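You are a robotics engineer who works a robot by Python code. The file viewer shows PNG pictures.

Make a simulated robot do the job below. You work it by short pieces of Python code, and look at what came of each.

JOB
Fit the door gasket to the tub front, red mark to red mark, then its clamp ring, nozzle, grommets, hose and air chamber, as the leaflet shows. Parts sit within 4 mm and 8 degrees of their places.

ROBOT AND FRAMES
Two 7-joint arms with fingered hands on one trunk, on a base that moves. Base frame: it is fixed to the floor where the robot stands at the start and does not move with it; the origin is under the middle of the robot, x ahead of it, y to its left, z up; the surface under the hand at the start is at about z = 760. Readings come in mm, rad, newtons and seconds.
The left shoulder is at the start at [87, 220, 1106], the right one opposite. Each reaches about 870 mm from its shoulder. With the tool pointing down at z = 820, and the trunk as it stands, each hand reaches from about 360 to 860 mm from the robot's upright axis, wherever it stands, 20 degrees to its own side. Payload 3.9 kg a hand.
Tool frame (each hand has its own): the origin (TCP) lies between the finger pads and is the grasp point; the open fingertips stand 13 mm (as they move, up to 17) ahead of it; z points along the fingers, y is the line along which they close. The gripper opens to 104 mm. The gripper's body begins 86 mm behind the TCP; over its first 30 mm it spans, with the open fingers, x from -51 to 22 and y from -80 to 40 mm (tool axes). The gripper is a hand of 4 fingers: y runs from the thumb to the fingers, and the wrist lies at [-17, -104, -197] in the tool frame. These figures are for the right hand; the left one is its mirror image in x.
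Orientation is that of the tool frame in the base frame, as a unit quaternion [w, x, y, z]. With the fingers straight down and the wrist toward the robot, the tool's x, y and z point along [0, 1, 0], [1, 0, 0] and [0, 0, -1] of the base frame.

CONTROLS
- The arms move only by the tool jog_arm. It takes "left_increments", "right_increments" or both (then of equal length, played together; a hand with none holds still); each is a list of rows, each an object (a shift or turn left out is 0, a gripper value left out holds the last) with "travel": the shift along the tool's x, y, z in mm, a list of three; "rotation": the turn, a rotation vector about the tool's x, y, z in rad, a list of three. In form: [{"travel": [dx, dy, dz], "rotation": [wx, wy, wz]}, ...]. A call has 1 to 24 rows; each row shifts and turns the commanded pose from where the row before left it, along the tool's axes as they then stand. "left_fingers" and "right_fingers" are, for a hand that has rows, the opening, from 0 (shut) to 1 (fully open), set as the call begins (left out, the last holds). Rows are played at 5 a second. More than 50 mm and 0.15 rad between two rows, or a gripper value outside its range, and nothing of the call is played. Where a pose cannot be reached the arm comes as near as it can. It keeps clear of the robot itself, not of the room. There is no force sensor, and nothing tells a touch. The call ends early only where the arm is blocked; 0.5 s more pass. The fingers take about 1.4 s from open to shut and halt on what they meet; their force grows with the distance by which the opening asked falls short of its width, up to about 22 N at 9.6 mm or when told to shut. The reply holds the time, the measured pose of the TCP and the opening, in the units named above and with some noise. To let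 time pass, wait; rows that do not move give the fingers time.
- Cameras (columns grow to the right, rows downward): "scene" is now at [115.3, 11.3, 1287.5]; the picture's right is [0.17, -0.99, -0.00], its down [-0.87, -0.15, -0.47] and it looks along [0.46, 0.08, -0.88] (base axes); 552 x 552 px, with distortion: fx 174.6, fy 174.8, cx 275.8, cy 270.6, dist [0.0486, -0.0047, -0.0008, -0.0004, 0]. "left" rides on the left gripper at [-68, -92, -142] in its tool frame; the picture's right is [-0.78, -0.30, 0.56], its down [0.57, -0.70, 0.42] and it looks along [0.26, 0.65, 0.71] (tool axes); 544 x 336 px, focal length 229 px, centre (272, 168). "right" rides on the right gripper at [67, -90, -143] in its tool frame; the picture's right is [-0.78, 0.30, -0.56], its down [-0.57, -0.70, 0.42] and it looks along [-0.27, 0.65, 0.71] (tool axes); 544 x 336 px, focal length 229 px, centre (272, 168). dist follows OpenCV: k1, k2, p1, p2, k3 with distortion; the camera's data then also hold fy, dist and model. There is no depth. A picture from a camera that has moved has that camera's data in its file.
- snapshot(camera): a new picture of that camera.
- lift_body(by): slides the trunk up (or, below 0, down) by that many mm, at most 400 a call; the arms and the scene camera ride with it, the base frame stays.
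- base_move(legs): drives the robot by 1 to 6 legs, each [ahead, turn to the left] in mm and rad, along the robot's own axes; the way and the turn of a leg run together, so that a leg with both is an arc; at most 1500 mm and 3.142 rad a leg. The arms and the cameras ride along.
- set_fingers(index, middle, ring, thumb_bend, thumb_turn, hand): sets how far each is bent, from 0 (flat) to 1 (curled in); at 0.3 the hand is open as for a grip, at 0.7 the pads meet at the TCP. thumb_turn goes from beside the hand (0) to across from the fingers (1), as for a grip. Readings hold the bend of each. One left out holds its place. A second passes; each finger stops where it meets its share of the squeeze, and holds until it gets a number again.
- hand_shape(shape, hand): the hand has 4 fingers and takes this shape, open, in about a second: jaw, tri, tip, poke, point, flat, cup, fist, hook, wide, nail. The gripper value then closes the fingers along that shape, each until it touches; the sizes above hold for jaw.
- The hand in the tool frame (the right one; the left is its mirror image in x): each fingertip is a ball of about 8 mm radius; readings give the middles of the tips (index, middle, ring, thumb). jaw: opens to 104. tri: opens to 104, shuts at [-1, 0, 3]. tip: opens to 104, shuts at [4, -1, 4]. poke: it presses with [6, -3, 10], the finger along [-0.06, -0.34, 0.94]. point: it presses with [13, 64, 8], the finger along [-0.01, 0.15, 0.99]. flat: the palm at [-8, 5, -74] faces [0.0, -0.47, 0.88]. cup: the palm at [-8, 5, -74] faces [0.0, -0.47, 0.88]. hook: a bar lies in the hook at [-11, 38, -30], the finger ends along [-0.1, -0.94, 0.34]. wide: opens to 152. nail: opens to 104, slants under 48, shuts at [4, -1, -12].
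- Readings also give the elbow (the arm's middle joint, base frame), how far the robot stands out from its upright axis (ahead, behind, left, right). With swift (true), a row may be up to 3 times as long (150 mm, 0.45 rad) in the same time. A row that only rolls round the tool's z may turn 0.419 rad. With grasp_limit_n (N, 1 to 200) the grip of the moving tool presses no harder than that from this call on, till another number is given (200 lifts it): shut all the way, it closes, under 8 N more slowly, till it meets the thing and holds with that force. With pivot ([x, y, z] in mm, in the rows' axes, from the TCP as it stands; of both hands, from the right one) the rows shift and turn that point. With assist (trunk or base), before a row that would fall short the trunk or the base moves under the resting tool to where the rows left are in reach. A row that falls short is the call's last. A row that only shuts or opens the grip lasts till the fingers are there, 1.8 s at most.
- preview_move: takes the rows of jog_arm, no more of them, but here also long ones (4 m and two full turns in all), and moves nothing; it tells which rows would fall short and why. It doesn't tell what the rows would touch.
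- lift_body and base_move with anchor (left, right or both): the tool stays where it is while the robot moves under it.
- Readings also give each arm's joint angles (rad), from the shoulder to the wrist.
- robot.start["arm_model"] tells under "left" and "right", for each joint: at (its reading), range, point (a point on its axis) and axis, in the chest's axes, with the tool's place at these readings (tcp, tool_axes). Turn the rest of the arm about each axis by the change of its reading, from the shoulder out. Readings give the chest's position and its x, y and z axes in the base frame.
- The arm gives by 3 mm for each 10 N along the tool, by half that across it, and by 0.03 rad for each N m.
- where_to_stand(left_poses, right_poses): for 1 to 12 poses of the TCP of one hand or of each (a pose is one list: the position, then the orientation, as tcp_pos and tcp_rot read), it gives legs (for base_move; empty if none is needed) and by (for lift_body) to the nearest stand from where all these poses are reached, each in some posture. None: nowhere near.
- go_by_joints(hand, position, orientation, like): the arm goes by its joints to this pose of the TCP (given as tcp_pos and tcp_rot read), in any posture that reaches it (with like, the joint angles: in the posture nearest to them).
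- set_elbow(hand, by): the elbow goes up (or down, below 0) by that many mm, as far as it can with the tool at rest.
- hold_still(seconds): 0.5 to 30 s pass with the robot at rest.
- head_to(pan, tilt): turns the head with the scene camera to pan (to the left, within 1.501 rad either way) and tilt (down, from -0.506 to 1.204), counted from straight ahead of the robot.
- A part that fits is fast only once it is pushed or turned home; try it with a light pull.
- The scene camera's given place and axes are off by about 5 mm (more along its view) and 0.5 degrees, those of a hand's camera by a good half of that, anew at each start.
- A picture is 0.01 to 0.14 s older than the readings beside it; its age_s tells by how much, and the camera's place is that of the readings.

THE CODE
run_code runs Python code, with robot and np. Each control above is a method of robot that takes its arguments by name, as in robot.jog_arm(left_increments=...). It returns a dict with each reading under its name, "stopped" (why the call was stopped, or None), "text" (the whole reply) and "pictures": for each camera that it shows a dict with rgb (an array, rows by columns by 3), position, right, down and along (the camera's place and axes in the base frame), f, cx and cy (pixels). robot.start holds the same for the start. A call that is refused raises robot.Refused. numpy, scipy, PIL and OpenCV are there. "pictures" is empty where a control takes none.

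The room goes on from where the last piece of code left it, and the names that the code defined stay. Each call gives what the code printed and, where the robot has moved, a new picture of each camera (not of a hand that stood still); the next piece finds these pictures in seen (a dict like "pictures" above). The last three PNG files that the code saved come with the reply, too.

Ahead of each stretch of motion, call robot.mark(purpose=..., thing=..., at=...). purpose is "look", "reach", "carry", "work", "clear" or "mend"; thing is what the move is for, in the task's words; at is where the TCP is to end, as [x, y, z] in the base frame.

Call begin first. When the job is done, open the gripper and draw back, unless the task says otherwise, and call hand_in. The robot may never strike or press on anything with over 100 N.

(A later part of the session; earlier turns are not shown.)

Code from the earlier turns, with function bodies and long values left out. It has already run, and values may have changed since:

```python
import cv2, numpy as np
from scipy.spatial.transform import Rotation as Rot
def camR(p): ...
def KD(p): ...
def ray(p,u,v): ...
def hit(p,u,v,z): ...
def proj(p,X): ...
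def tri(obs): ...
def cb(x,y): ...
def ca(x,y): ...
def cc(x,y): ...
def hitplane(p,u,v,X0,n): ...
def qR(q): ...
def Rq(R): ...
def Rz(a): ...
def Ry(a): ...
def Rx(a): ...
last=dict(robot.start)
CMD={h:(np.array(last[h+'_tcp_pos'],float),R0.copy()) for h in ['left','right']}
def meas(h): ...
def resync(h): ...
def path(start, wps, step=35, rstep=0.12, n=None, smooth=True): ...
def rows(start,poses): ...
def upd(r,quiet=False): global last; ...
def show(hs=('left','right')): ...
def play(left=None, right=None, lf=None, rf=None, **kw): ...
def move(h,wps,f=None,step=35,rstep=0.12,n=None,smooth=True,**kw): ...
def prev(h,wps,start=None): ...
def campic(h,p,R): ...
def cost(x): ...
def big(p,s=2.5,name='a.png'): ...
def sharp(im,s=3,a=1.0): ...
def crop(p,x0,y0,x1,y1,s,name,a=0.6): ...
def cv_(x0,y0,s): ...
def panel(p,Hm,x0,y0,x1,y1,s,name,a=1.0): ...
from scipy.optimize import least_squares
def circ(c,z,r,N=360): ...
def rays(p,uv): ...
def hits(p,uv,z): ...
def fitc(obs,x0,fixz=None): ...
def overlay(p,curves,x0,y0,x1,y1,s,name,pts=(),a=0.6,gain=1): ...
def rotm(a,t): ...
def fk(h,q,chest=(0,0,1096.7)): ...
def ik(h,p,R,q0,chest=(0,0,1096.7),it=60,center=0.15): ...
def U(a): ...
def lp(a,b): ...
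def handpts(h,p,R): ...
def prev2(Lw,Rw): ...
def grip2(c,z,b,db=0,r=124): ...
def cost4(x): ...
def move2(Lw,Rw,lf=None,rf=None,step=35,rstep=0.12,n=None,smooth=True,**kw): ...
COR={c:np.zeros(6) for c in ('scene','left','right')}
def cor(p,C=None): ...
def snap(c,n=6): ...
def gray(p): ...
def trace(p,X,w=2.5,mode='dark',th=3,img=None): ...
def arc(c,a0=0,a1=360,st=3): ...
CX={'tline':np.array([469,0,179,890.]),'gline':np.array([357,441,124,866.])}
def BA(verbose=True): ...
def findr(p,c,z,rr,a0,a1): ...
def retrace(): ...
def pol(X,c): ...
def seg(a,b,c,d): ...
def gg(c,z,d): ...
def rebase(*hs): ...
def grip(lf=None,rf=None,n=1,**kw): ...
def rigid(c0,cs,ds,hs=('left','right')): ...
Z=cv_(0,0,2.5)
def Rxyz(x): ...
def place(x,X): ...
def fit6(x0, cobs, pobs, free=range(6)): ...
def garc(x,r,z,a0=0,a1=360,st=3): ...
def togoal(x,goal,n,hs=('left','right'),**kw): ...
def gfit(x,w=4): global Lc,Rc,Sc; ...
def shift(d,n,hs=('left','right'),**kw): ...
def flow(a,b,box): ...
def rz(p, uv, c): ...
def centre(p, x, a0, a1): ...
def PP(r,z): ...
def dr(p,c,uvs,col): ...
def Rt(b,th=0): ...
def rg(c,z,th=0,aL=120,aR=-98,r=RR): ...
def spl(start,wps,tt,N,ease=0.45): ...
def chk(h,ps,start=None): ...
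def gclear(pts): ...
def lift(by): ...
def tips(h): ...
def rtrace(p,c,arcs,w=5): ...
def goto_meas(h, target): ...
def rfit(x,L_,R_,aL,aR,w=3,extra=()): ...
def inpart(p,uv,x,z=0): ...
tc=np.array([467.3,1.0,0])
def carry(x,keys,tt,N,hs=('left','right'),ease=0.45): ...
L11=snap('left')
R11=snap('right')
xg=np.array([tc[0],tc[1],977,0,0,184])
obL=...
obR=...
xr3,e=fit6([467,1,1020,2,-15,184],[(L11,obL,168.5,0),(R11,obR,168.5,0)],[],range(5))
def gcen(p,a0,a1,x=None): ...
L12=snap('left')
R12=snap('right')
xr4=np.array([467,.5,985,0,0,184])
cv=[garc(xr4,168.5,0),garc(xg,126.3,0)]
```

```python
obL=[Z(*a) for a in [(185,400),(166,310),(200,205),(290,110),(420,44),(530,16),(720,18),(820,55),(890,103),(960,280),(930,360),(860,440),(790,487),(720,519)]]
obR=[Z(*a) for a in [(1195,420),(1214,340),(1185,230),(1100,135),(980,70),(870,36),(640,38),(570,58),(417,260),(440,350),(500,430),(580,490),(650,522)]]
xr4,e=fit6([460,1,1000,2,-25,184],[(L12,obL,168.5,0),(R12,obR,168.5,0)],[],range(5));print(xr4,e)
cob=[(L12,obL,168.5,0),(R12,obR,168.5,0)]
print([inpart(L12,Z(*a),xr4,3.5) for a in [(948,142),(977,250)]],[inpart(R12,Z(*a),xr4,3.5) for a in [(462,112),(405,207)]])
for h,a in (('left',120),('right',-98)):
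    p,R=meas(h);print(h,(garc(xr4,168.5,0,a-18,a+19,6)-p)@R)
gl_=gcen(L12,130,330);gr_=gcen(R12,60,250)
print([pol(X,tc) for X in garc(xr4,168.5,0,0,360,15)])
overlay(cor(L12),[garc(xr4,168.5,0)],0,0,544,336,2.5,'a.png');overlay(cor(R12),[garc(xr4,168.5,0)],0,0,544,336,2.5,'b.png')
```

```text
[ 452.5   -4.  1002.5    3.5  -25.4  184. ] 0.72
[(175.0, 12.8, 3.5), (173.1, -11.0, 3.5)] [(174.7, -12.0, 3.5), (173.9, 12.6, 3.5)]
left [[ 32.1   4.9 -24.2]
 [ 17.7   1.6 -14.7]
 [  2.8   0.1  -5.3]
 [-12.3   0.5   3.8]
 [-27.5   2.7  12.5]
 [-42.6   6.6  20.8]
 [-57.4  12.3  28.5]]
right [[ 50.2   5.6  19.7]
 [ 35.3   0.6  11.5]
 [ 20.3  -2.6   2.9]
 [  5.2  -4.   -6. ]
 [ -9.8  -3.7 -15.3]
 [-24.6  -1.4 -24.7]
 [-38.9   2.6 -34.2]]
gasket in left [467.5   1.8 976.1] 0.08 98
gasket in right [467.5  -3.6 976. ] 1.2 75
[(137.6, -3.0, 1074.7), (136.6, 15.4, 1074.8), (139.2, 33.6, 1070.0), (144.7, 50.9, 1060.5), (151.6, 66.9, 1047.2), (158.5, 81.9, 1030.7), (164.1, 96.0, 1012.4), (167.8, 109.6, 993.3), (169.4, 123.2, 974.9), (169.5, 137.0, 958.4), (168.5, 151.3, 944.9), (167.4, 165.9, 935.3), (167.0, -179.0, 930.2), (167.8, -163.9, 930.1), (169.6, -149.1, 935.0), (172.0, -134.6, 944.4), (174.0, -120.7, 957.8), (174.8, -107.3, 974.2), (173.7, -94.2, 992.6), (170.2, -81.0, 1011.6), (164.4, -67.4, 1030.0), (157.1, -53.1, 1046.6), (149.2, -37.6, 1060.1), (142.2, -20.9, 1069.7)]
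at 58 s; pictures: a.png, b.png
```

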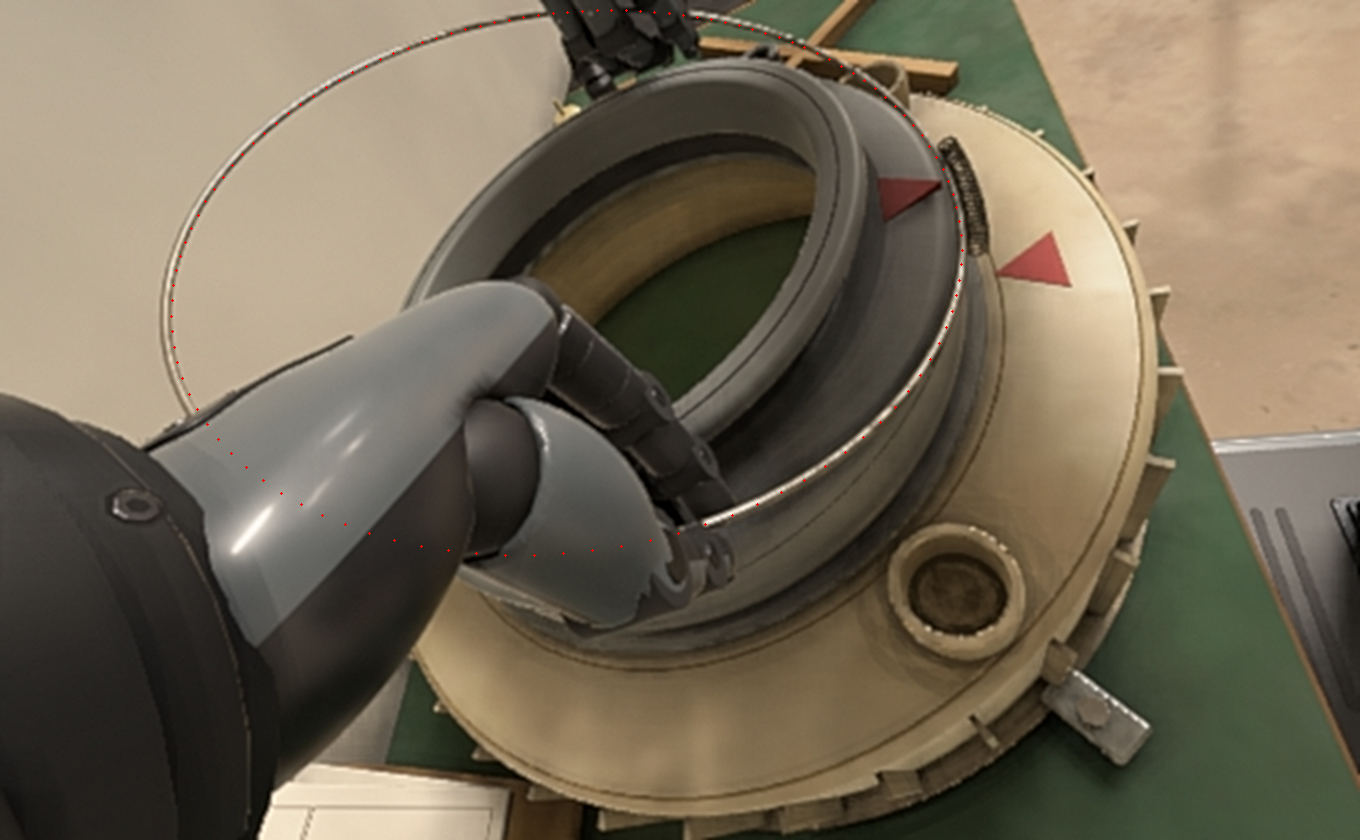

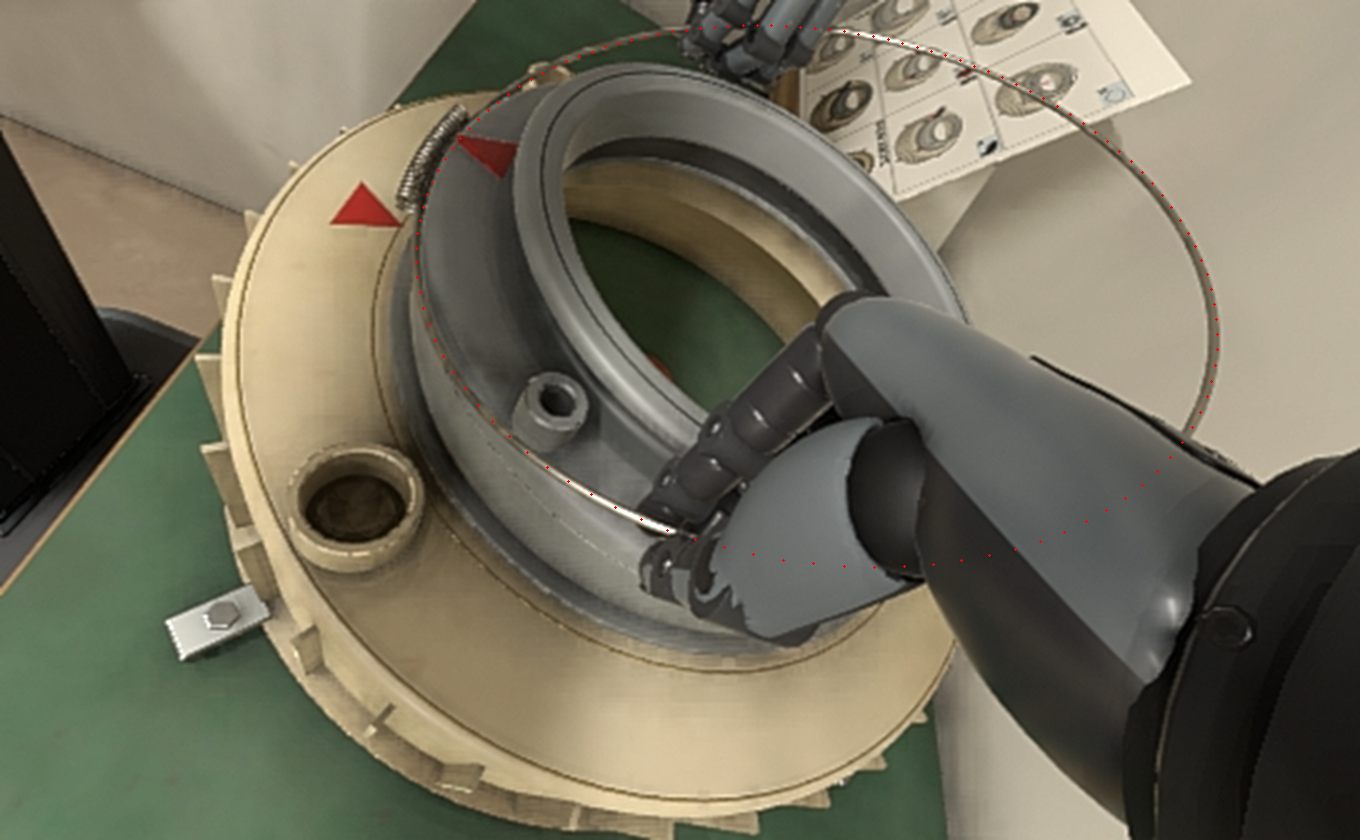

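```python
_cor=cor
def cor(p,C=None):
    if C is None and 'fix' in p: return _cor(p,{p['cam']:COR[p['cam']]+p['fix']})
    return _cor(p,C)
t=CX['tline']
to=trace(R12,arc([t[0],t[1],230.5,881],160,300,2),3);print(fitc([(cor(R12),to)],[t[0],t[1],230,881],881))
to=trace(L12,arc([t[0],t[1],230.5,881],80,200,2),3);print(fitc([(cor(L12),to)],[t[0],t[1],230,881],881))
KC={'tl':[tc[0],tc[1],181.2,881],'to':[tc[0],tc[1],230.5,881],'gl':[tc[0],tc[1],126.3,976.6]}
TM=np.r_[(tc+180*U(184.1))[:2],881.5]
def localize(p,arcs,pts=(),w=3.5,verbose=True):
    p['fix']=np.zeros(6)
    for w_ in (w,2,1.5):
        obs=[(KC[k],trace(p,arc(KC[k],a,b,2),w_,'dark',4)) for k,a,b in arcs]
        obs=[(c,rays(p,uv)@camR(p)) for c,uv in obs if len(uv)>2]
        def f(x):
            q=_cor(p,{p['cam']:COR[p['cam']]+x});o=[x/[1.5,1.5,1.5,.3,.3,.3]]
            for c,nr in obs:
                d=nr@camR(q).T;t_=(c[3]-q['position'][2])/d[:,2];X=q['position']+d*t_[:,None]
                o.append((np.linalg.norm(X[:,:2]-c[:2],axis=1)-c[2])/(t_/q['f'])/0.3*min(1,np.sqrt(25/len(d))))
            for uv,X in pts: o.append((proj(q,X)[0]-uv)/0.4)
            return np.concatenate(o)
        r=least_squares(f,p['fix'],loss='cauchy',f_scale=2);p['fix']=r.x
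    if verbose: print(p['cam'],'fix',np.round(r.x,2).tolist(),'med res px',round(float(np.median(np.abs(r.fun[6:]))*.3),2),[len(o[1]) for o in obs])
localize(L12,[('tl',85,125),('tl',145,200),('to',80,125),('to',145,210),('gl',135,330)],[(Z(998,273),TM)])
localize(R12,[('tl',170,222),('tl',240,300),('to',160,222),('to',240,300),('gl',60,250)],[(Z(404,225),TM)])
xr4,e=fit6(xr4,cob,[],range(5));print(xr4,e)
print([pol(X,tc) for X in garc(xr4,168.5,0,90,285,15)])
X,e=tri([(cor(L12),*Z(762,50)),(cor(R12),*Z(557,401))]);print('port',X,pol(X,tc),e)
```

```text
(array([467. ,  -0.8, 230.8, 881. ]), 1.02)
(array([466.7,   2.1, 230.5, 881. ]), 0.19)
left fix [0.3, -0.15, 0.53, 0.12, -0.07, -0.03] med res px 0.14 [20, 26, 23, 32, 98]
right fix [1.11, -0.89, -0.15, 0.27, 0.18, -0.07] med res px 0.1 [21, 30, 28, 30, 87]
[ 452.8   -2.8 1004.7    3.7  -25.2  184. ] 0.7
[(165.2, 95.9, 1015.4), (168.9, 109.5, 996.5), (170.5, 123.0, 978.2), (170.3, 136.7, 961.6), (169.1, 150.9, 948.1), (167.7, 165.5, 938.3), (167.0, -179.5, 933.1), (167.3, -164.4, 932.8), (168.8, -149.4, 937.4), (170.9, -134.9, 946.6), (172.7, -120.9, 959.7), (173.5, -107.3, 975.9), (172.4, -94.0, 994.1)]
port [ 386.8 -130.5  965. ] (154.2, -121.5, 965.0) [array([-1.4,  0.4]), array([-2.2, -0.5])]
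at 58 s; pictures: none, as the robot has not moved
```

```python
ds=[np.array([102.3*0+ (np.sqrt(113**2-(48-k)**2)-np.sqrt(113**2-48**2))*0.85,2*k/19,-k]) for k in (4.75,9.5,14.25,19)]
print(ds)
play([(CMD['left'][0]+d,CMD['left'][1]) for d in ds],[(CMD['right'][0]+d,CMD['right'][1]) for d in ds])
print(tips('left'),tips('right'))
L13=snap('left');R13=snap('right');S13=snap('scene')
x=np.array([461,0,975,2,-15,184.])
overlay(cor(L13),[garc(x,168.5,0)],0,0,544,336,2.5,'a.png');overlay(cor(R13),[garc(x,168.5,0)],0,0,544,336,2.5,'b.png')
```

```text
[array([ 1.8,  0.5, -4.8]), array([ 3.3,  1. , -9.5]), array([  4.7,   1.5, -14.2]), array([  5.9,   2. , -19. ])]
left [389.8 151.7 965.8] err [-2.8  1.5  6.6] rot err deg [-0.5 -0.8  0.1] w 3.3 q [1.32, 1.36, -2.2, 2.18, 0.43, -0.1, 0.82] elb [242.9, 466.0, 1409.1]
right [ 442.5 -166.5  964.8] err [-4.8 -0.7  7.5] rot err deg [ 0.8 -1.1 -0.2] w 7.0 q [0.48, 1.14, -0.89, 1.98, 1.57, -0.92, -0.72] elb [195.9, -466.0, 1269.3]
[[386.1 141.4 962.7]
 [401.9 151.  960.3]
 [419.4 158.1 962.6]
 [386.2 159.7 963.2]] [[ 435.4 -155.   959.5]
 [ 453.5 -163.6  960.3]
 [ 473.5 -162.5  960.9]
 [ 442.2 -175.6  963.4]]
at 59 s; pictures: scene, right, left, a.png, b.png
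```

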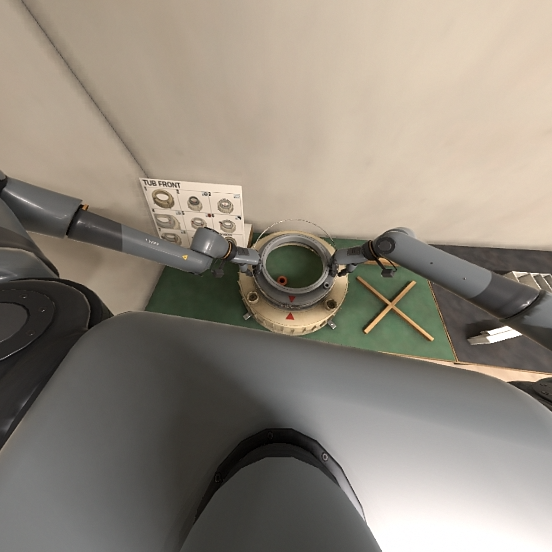

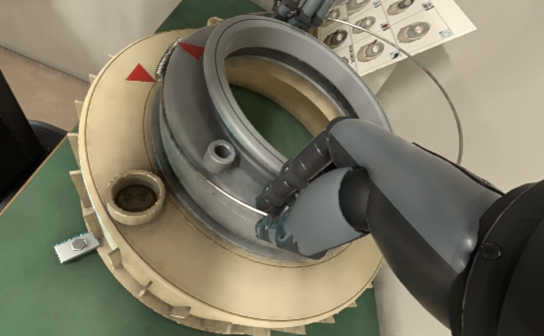

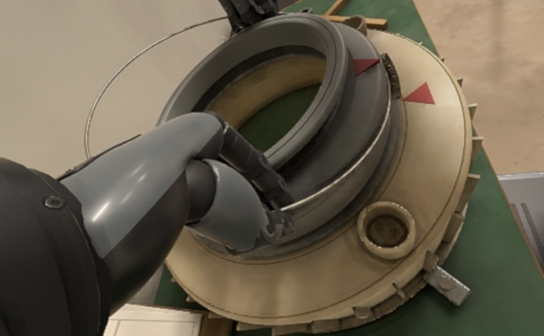

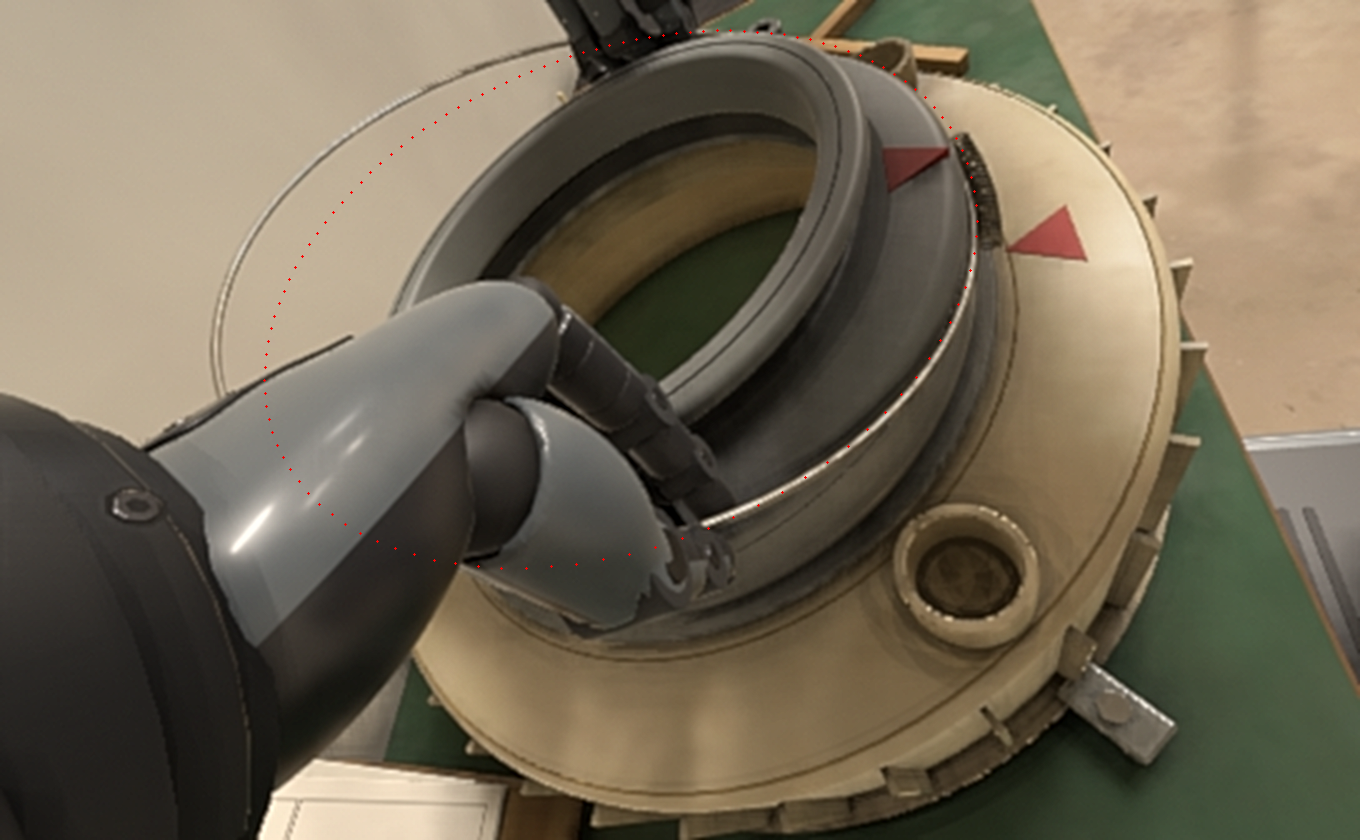

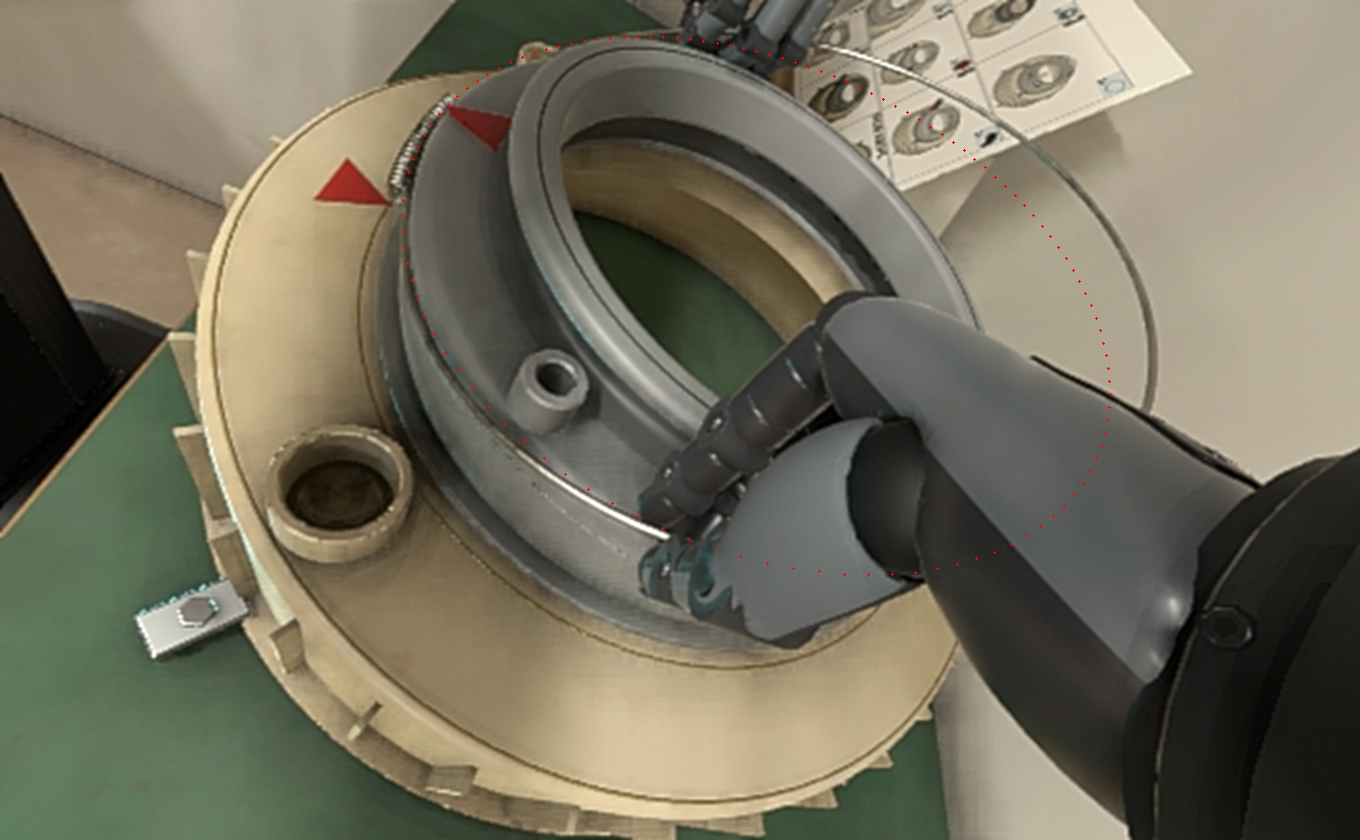

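```python
localize(L13,[('tl',85,125),('tl',145,200),('to',80,125),('to',145,210),('gl',135,330)],[(Z(1006,250),TM)])
localize(R13,[('tl',170,222),('tl',240,300),('to',160,222),('to',240,300),('gl',60,250)],[(Z(392,204),TM)])
obL=[Z(*a) for a in [(222,390),(216,345),(240,255),(310,165),(420,92),(540,48),(973,260),(950,335),(900,400),(820,470),(730,515)]]
obR=[Z(*a) for a in [(1148,405),(1152,345),(1120,250),(1040,152),(930,82),(850,56),(410,280),(440,365),(520,455),(590,500),(655,532)]]
xr5,e=fit6([460,1,990,2,-20,184],[(L13,obL,168.5,0),(R13,obR,168.5,0)],[],range(5));print(xr5,e)
print([pol(X,tc) for X in garc(xr5,168.5,0,90,285,15)])
Wr=garc(xr5,168.5,0,0,360,0.5)
for h in ('left','right'):
    print(h,last[h+'_bend'])
    for X in tips(h):
        i=np.argmin(np.linalg.norm(Wr-X,axis=1));print('  ',pol(X,tc),'wire rel',np.round(np.array(pol(Wr[i],tc))-pol(X,tc),1),round(np.linalg.norm(Wr[i]-X),1))
crop(L13,230,130,350,260,8,'a.png');crop(R13,200,130,330,270,8,'b.png');crop(R13,255,0,345,50,12,'c.png')
```

```text
left fix [0.96, -0.85, 0.59, 0.09, -0.16, -0.06] med res px 0.15 [20, 22, 23, 31, 91]
right fix [0.53, -1.15, 0.85, 0.29, 0.05, -0.1] med res px 0.09 [22, 30, 29, 30, 82]
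[457.1  -0.5 984.    4.1 -21.1 184. ] 0.66
[(167.0, 94.3, 995.6), (169.9, 108.2, 979.6), (171.2, 122.0, 963.8), (171.0, 136.0, 949.4), (169.9, 150.2, 937.4), (168.5, 164.8, 928.5), (167.5, 179.8, 923.5), (167.2, -165.1, 922.5), (167.7, -150.1, 925.7), (168.8, -135.3, 932.9), (169.9, -120.8, 943.6), (170.4, -106.6, 957.0), (169.8, -92.7, 972.3)]
left [0.69, 0.71, 0.69, 0.69, 1.0]
   (162.2, 120.0, 962.7) wire rel [8.9 0.2 3.1] 9.4
   (163.6, 113.6, 960.3) wire rel [ 7.1  1.5 11.3] 14.1
   (164.2, 107.0, 962.6) wire rel [ 5.8  2.1 15.9] 18.0
   (178.2, 117.1, 963.2) wire rel [-7.3  0.8  5.2] 9.3
right [0.62, 0.71, 0.69, 0.69, 1.0]
   (159.3, -101.6, 959.5) wire rel [11.1 -0.4  2.5] 11.4
   (165.2, -94.8, 960.3) wire rel [ 4.9 -1.2  8.3] 10.2
   (163.6, -87.8, 960.9) wire rel [ 5.9 -2.1 14.6] 16.9
   (178.4, -98.1, 963.4) wire rel [-8.2 -0.2  2.6] 8.6
at 59 s; pictures: a.png, b.png, c.png
```

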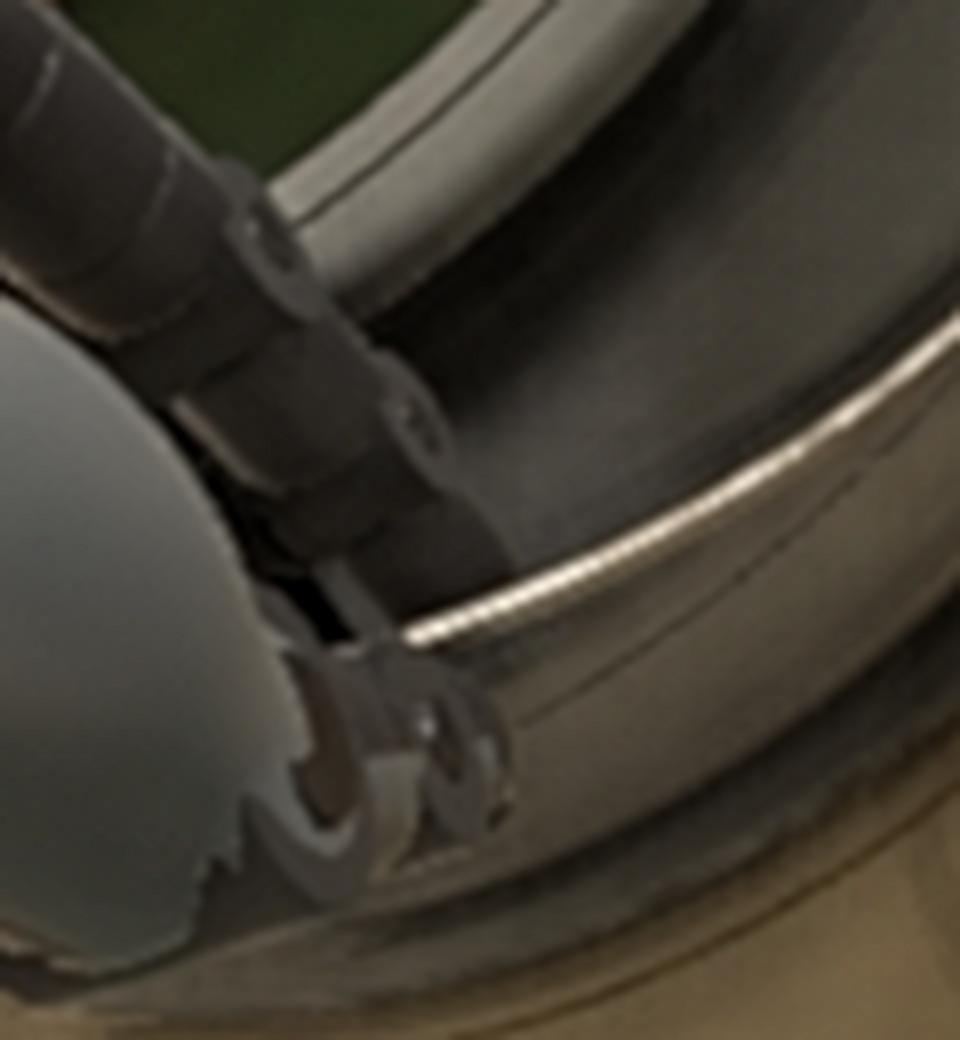

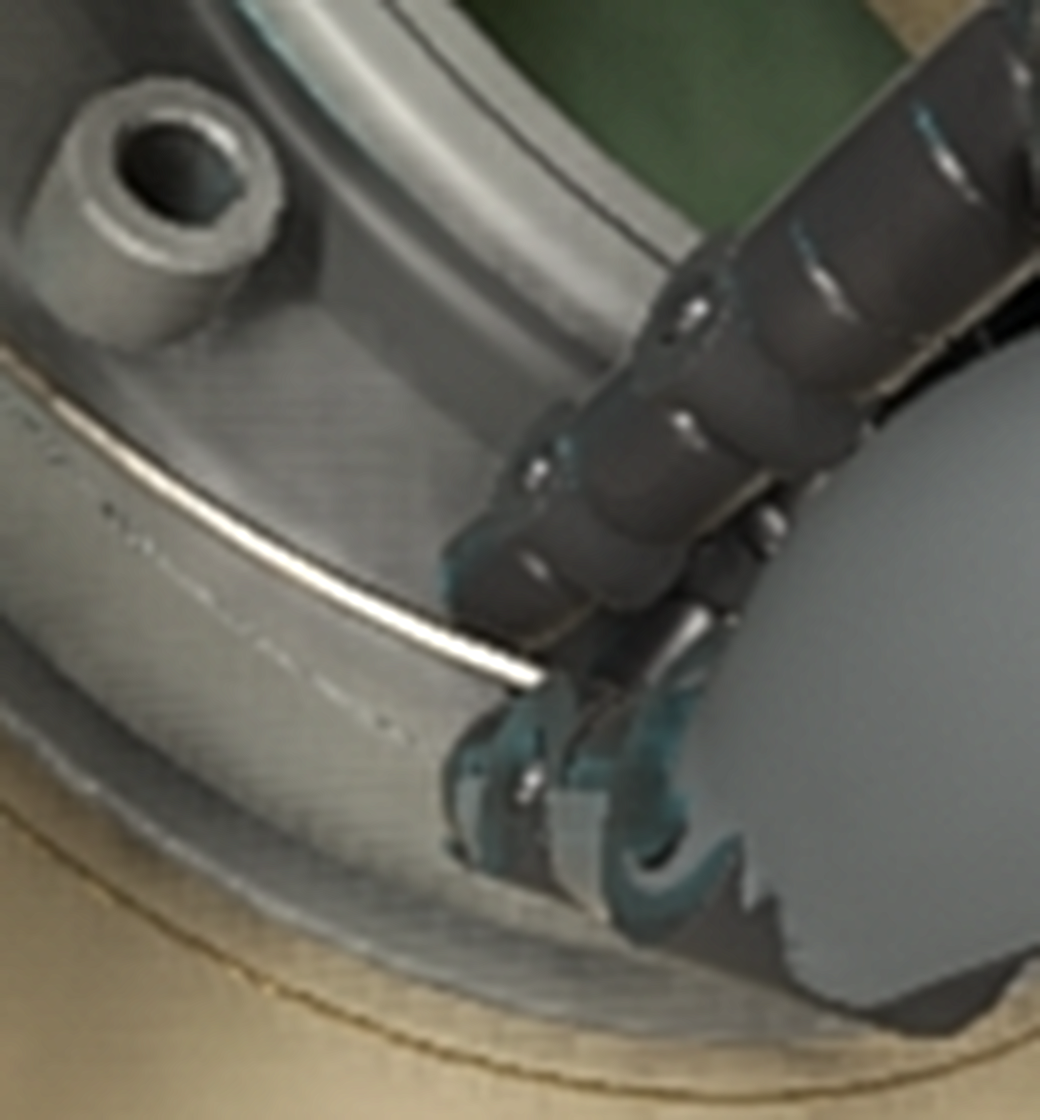

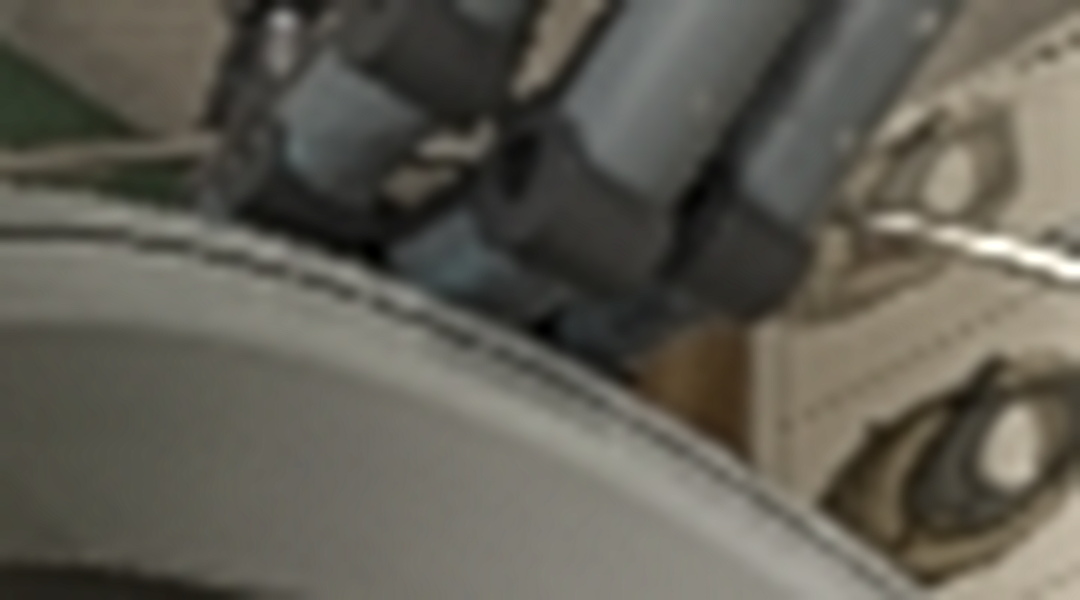

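```python
def lean(R,th): return R@Rot.from_rotvec(np.radians([th,0,0])).as_matrix()
# sign check: lean outward = wrist lower
for h in ('left','right'): print((lean(CMD[h][1],-15)@[0,-104,-197])[2],(CMD[h][1]@[0,-104,-197])[2])
sg=-1 if (lean(CMD['left'][1],-15)@[0,-104,-197])[2]<(CMD['left'][1]@[0,-104,-197])[2] else 1
Wl=[(CMD['left'][0]+np.array([-1,0,6.5])*min(1,k/2),lean(CMD['left'][1],sg*16*k/4)) for k in (1,2,3,4)]
Wr_=[(CMD['right'][0]+np.array([-1,0,6.5])*min(1,k/2),lean(CMD['right'][1],sg*16*k/4)) for k in (1,2,3,4)]
r=prev2(Wl,Wr_)
if 'every row' in r['text']:
    play(Wl,Wr_)
    Lq=snap('left',2);Rq_=snap('right',2)
    grip(0.17,0.17,n=2)
    L14=snap('left');R14=snap('right');S14=snap('scene')
    x=np.array([tc[0],tc[1],889,0,0,184.])
    overlay(cor(L14),[garc(x,168.5,0,st=6)],0,0,544,336,2.5,'a.png',gain=1.3);overlay(cor(R14),[garc(x,168.5,0,st=6)],0,0,544,336,2.5,'b.png',gain=1.3);crop(S14,220,200,370,345,7,'c.png')
```

```text
168.09734119634587 199.57976126404714
168.4131261864333 199.79661843574482
every row is in reach
left fingertips at the last pose, as now bent (base frame): [[389.0, 139.0, 963.0], [404.0, 150.0, 961.0], [422.0, 157.0, 963.0], [388.0, 158.0, 959.0]]
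right fingertips at the last pose, as now bent (base frame): [[437.0, -152.0, 963.0], [455.0, -159.0, 961.0], [474.0, -161.0, 962.0], [442.0, -173.0, 960.0]]
left [391.  150.7 965.1] err [-0.6  0.5 -0.6] rot err deg [-0.   0.2 -0.1] w 3.8 q [0.66, 1.47, -1.6, 2.14, 0.28, 0.09, 0.72] elb [169.6, 499.4, 1350.2]
right [ 443.4 -164.4  965. ] err [-2.9  1.4  1.2] rot err deg [-0.   0.3 -0.2] w 5.0 q [0.33, 1.14, -0.73, 1.9, 1.9, -0.86, -1.05] elb [165.6, -469.1, 1254.6]
left [390.5 152.6 963.3] err [-1.1  2.4 -2.4] rot err deg [0.1 0.1 0. ] w 17.5 q [0.65, 1.47, -1.59, 2.14, 0.28, 0.09, 0.72] elb [167.4, 496.9, 1348.5]
[[-8.5, 16.6, 4.0], [11.1, 14.5, 2.5], [30.5, 16.7, -0.5], [-0.1, -18.0, 2.1]] [0.63, 0.65, 0.63, 0.63, 1.0]
right [ 442.5 -166.4  965.8] err [-3.8 -0.6  2. ] rot err deg [-0.1  0.3 -0.3] w 16.2 q [0.33, 1.14, -0.73, 1.9, 1.9, -0.86, -1.05] elb [166.2, -473.6, 1257.7]
[[7.9, 16.7, 4.3], [-10.9, 13.4, 3.0], [-30.8, 16.7, 0.7], [0.1, -17.7, 3.6]] [0.63, 0.66, 0.63, 0.64, 1.0]
at 62 s; pictures: scene, right, left, a.png, b.png, c.png
```

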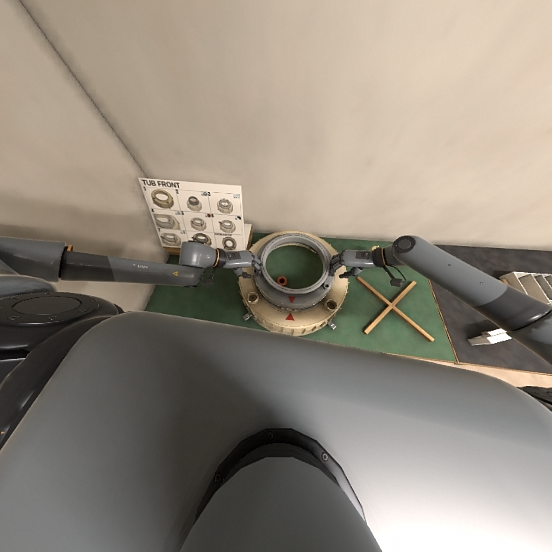

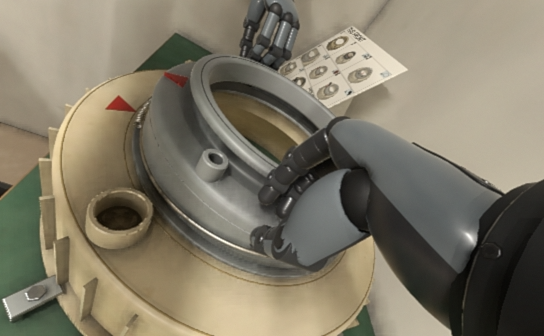

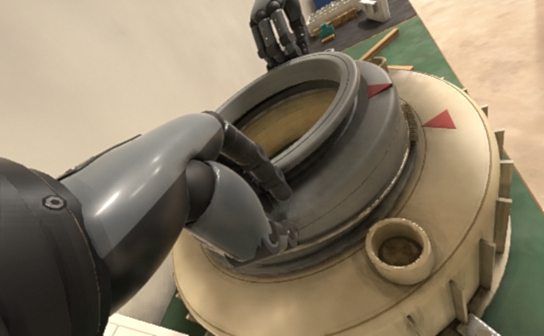

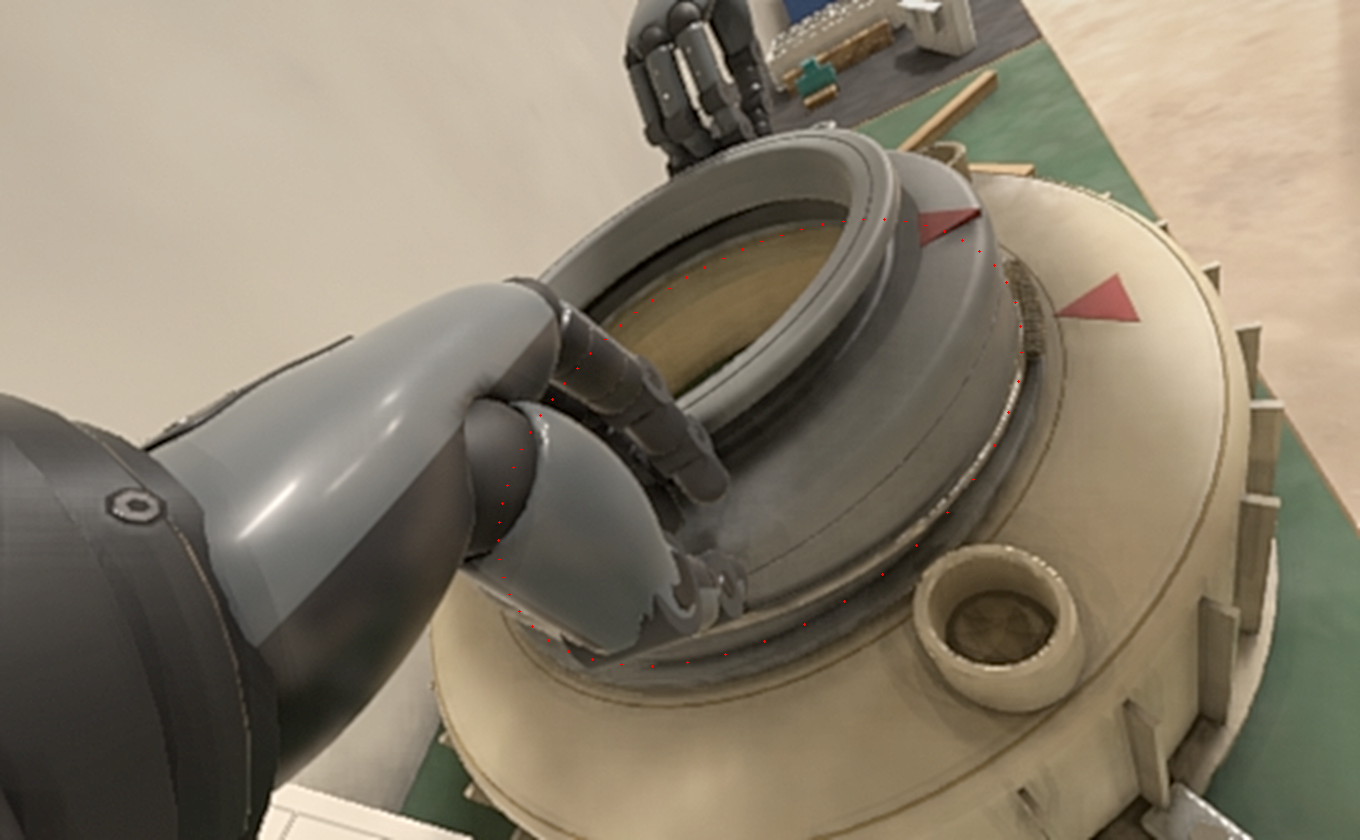

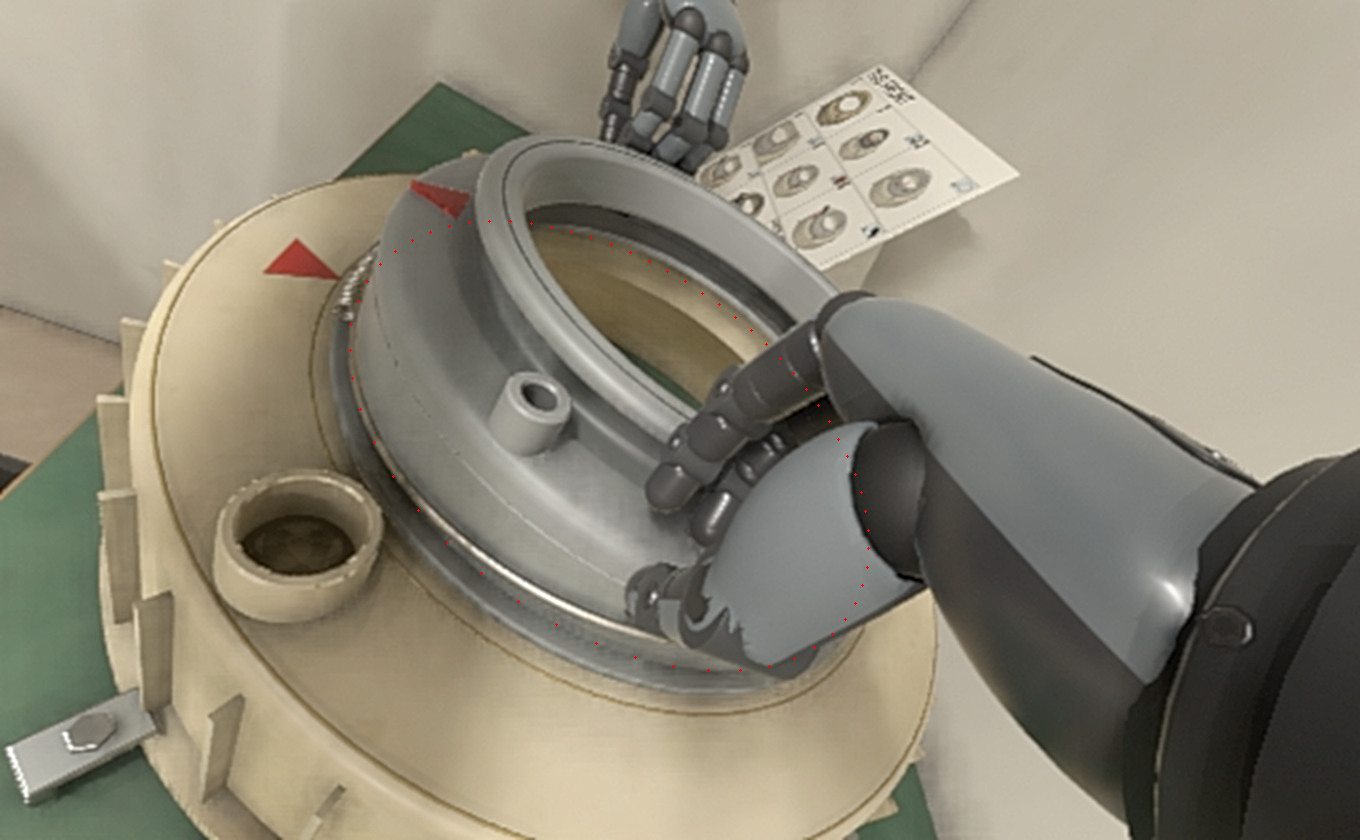

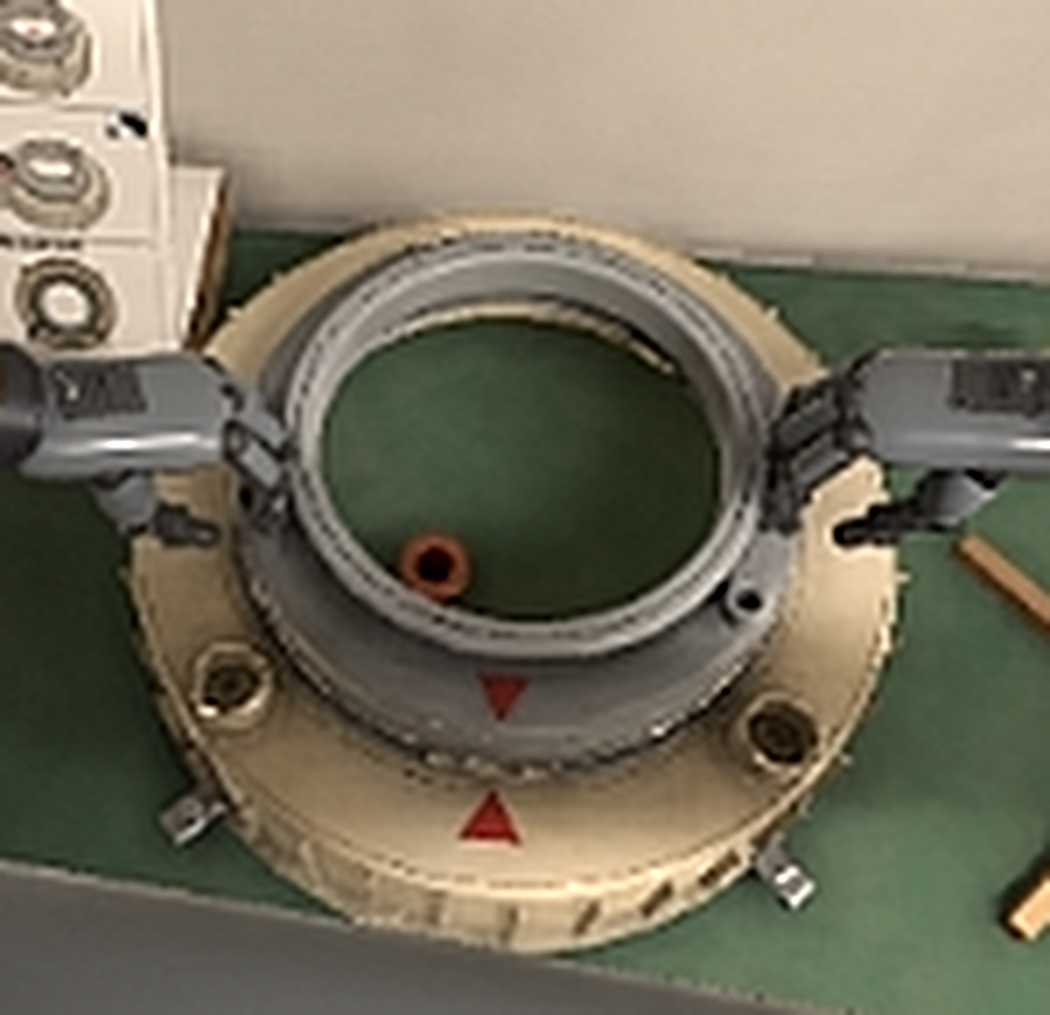

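```python
localize(L14,[('tl',85,125),('tl',145,200),('to',80,125),('to',145,210),('gl',135,330)],[(Z(1055,316),TM)])
localize(R14,[('tl',170,222),('tl',240,300),('to',160,222),('to',240,300),('gl',60,250)],[(Z(340,279),TM)])
x=np.array([467,1,912,0,-7.5,184.])
for w_ in (4,2):
    cob=[(L14,trace(L14,garc(x,168.5,0,122,170,1.5),w_,'bright',6),168.5,0),(R14,trace(R14,garc(x,168.5,0,215,262,1.5),w_,'bright',6),168.5,0)]
    x,e=fit6(x,cob,[],range(5));print(x,e,[len(c[1]) for c in cob])
xr6=x
print([pol(X,tc) for X in garc(xr6,168.5,0,0,360,30)])
overlay(cor(L14),[garc(x,168.5,0,st=4)],160,40,480,300,4,'a.png',gain=1.4);overlay(cor(R14),[garc(x,168.5,0,st=4)],90,40,390,300,4,'b.png',gain=1.4)
print([inpart(L14,Z(*a),xr6,3.5) for a in [(1008,262),(1034,355)]],[inpart(R14,Z(*a),xr6,3.5) for a in [(343,316)]])
```

```text
left fix [0.44, -0.61, 1.58, -0.0, -0.3, -0.18] med res px 0.19 [20, 25, 8, 29, 57]
right fix [-0.69, -0.92, 1.74, 0.13, 0.13, 0.03] med res px 0.1 [26, 30, 30, 13, 77]
[467.5  -0.8 915.    0.3  -8.8 184. ] 0.08 [32, 32]
[467.5  -0.8 915.    0.4  -8.8 184. ] 0.09 [32, 32]
[(166.7, -0.7, 940.9), (166.2, 29.7, 937.9), (166.4, 59.9, 928.8), (166.7, 90.0, 916.0), (166.4, 120.0, 903.0), (166.0, 150.2, 893.1), (166.3, -179.4, 889.1), (167.7, -149.1, 892.1), (169.4, -119.3, 901.2), (170.3, -89.9, 914.0), (169.8, -60.5, 927.0), (168.2, -30.8, 936.9)]
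[(172.8, 11.5, 3.5), (173.7, -12.1, 3.5)] [(172.8, 12.7, 3.5)]
at 62 s; pictures: a.png, b.png
```

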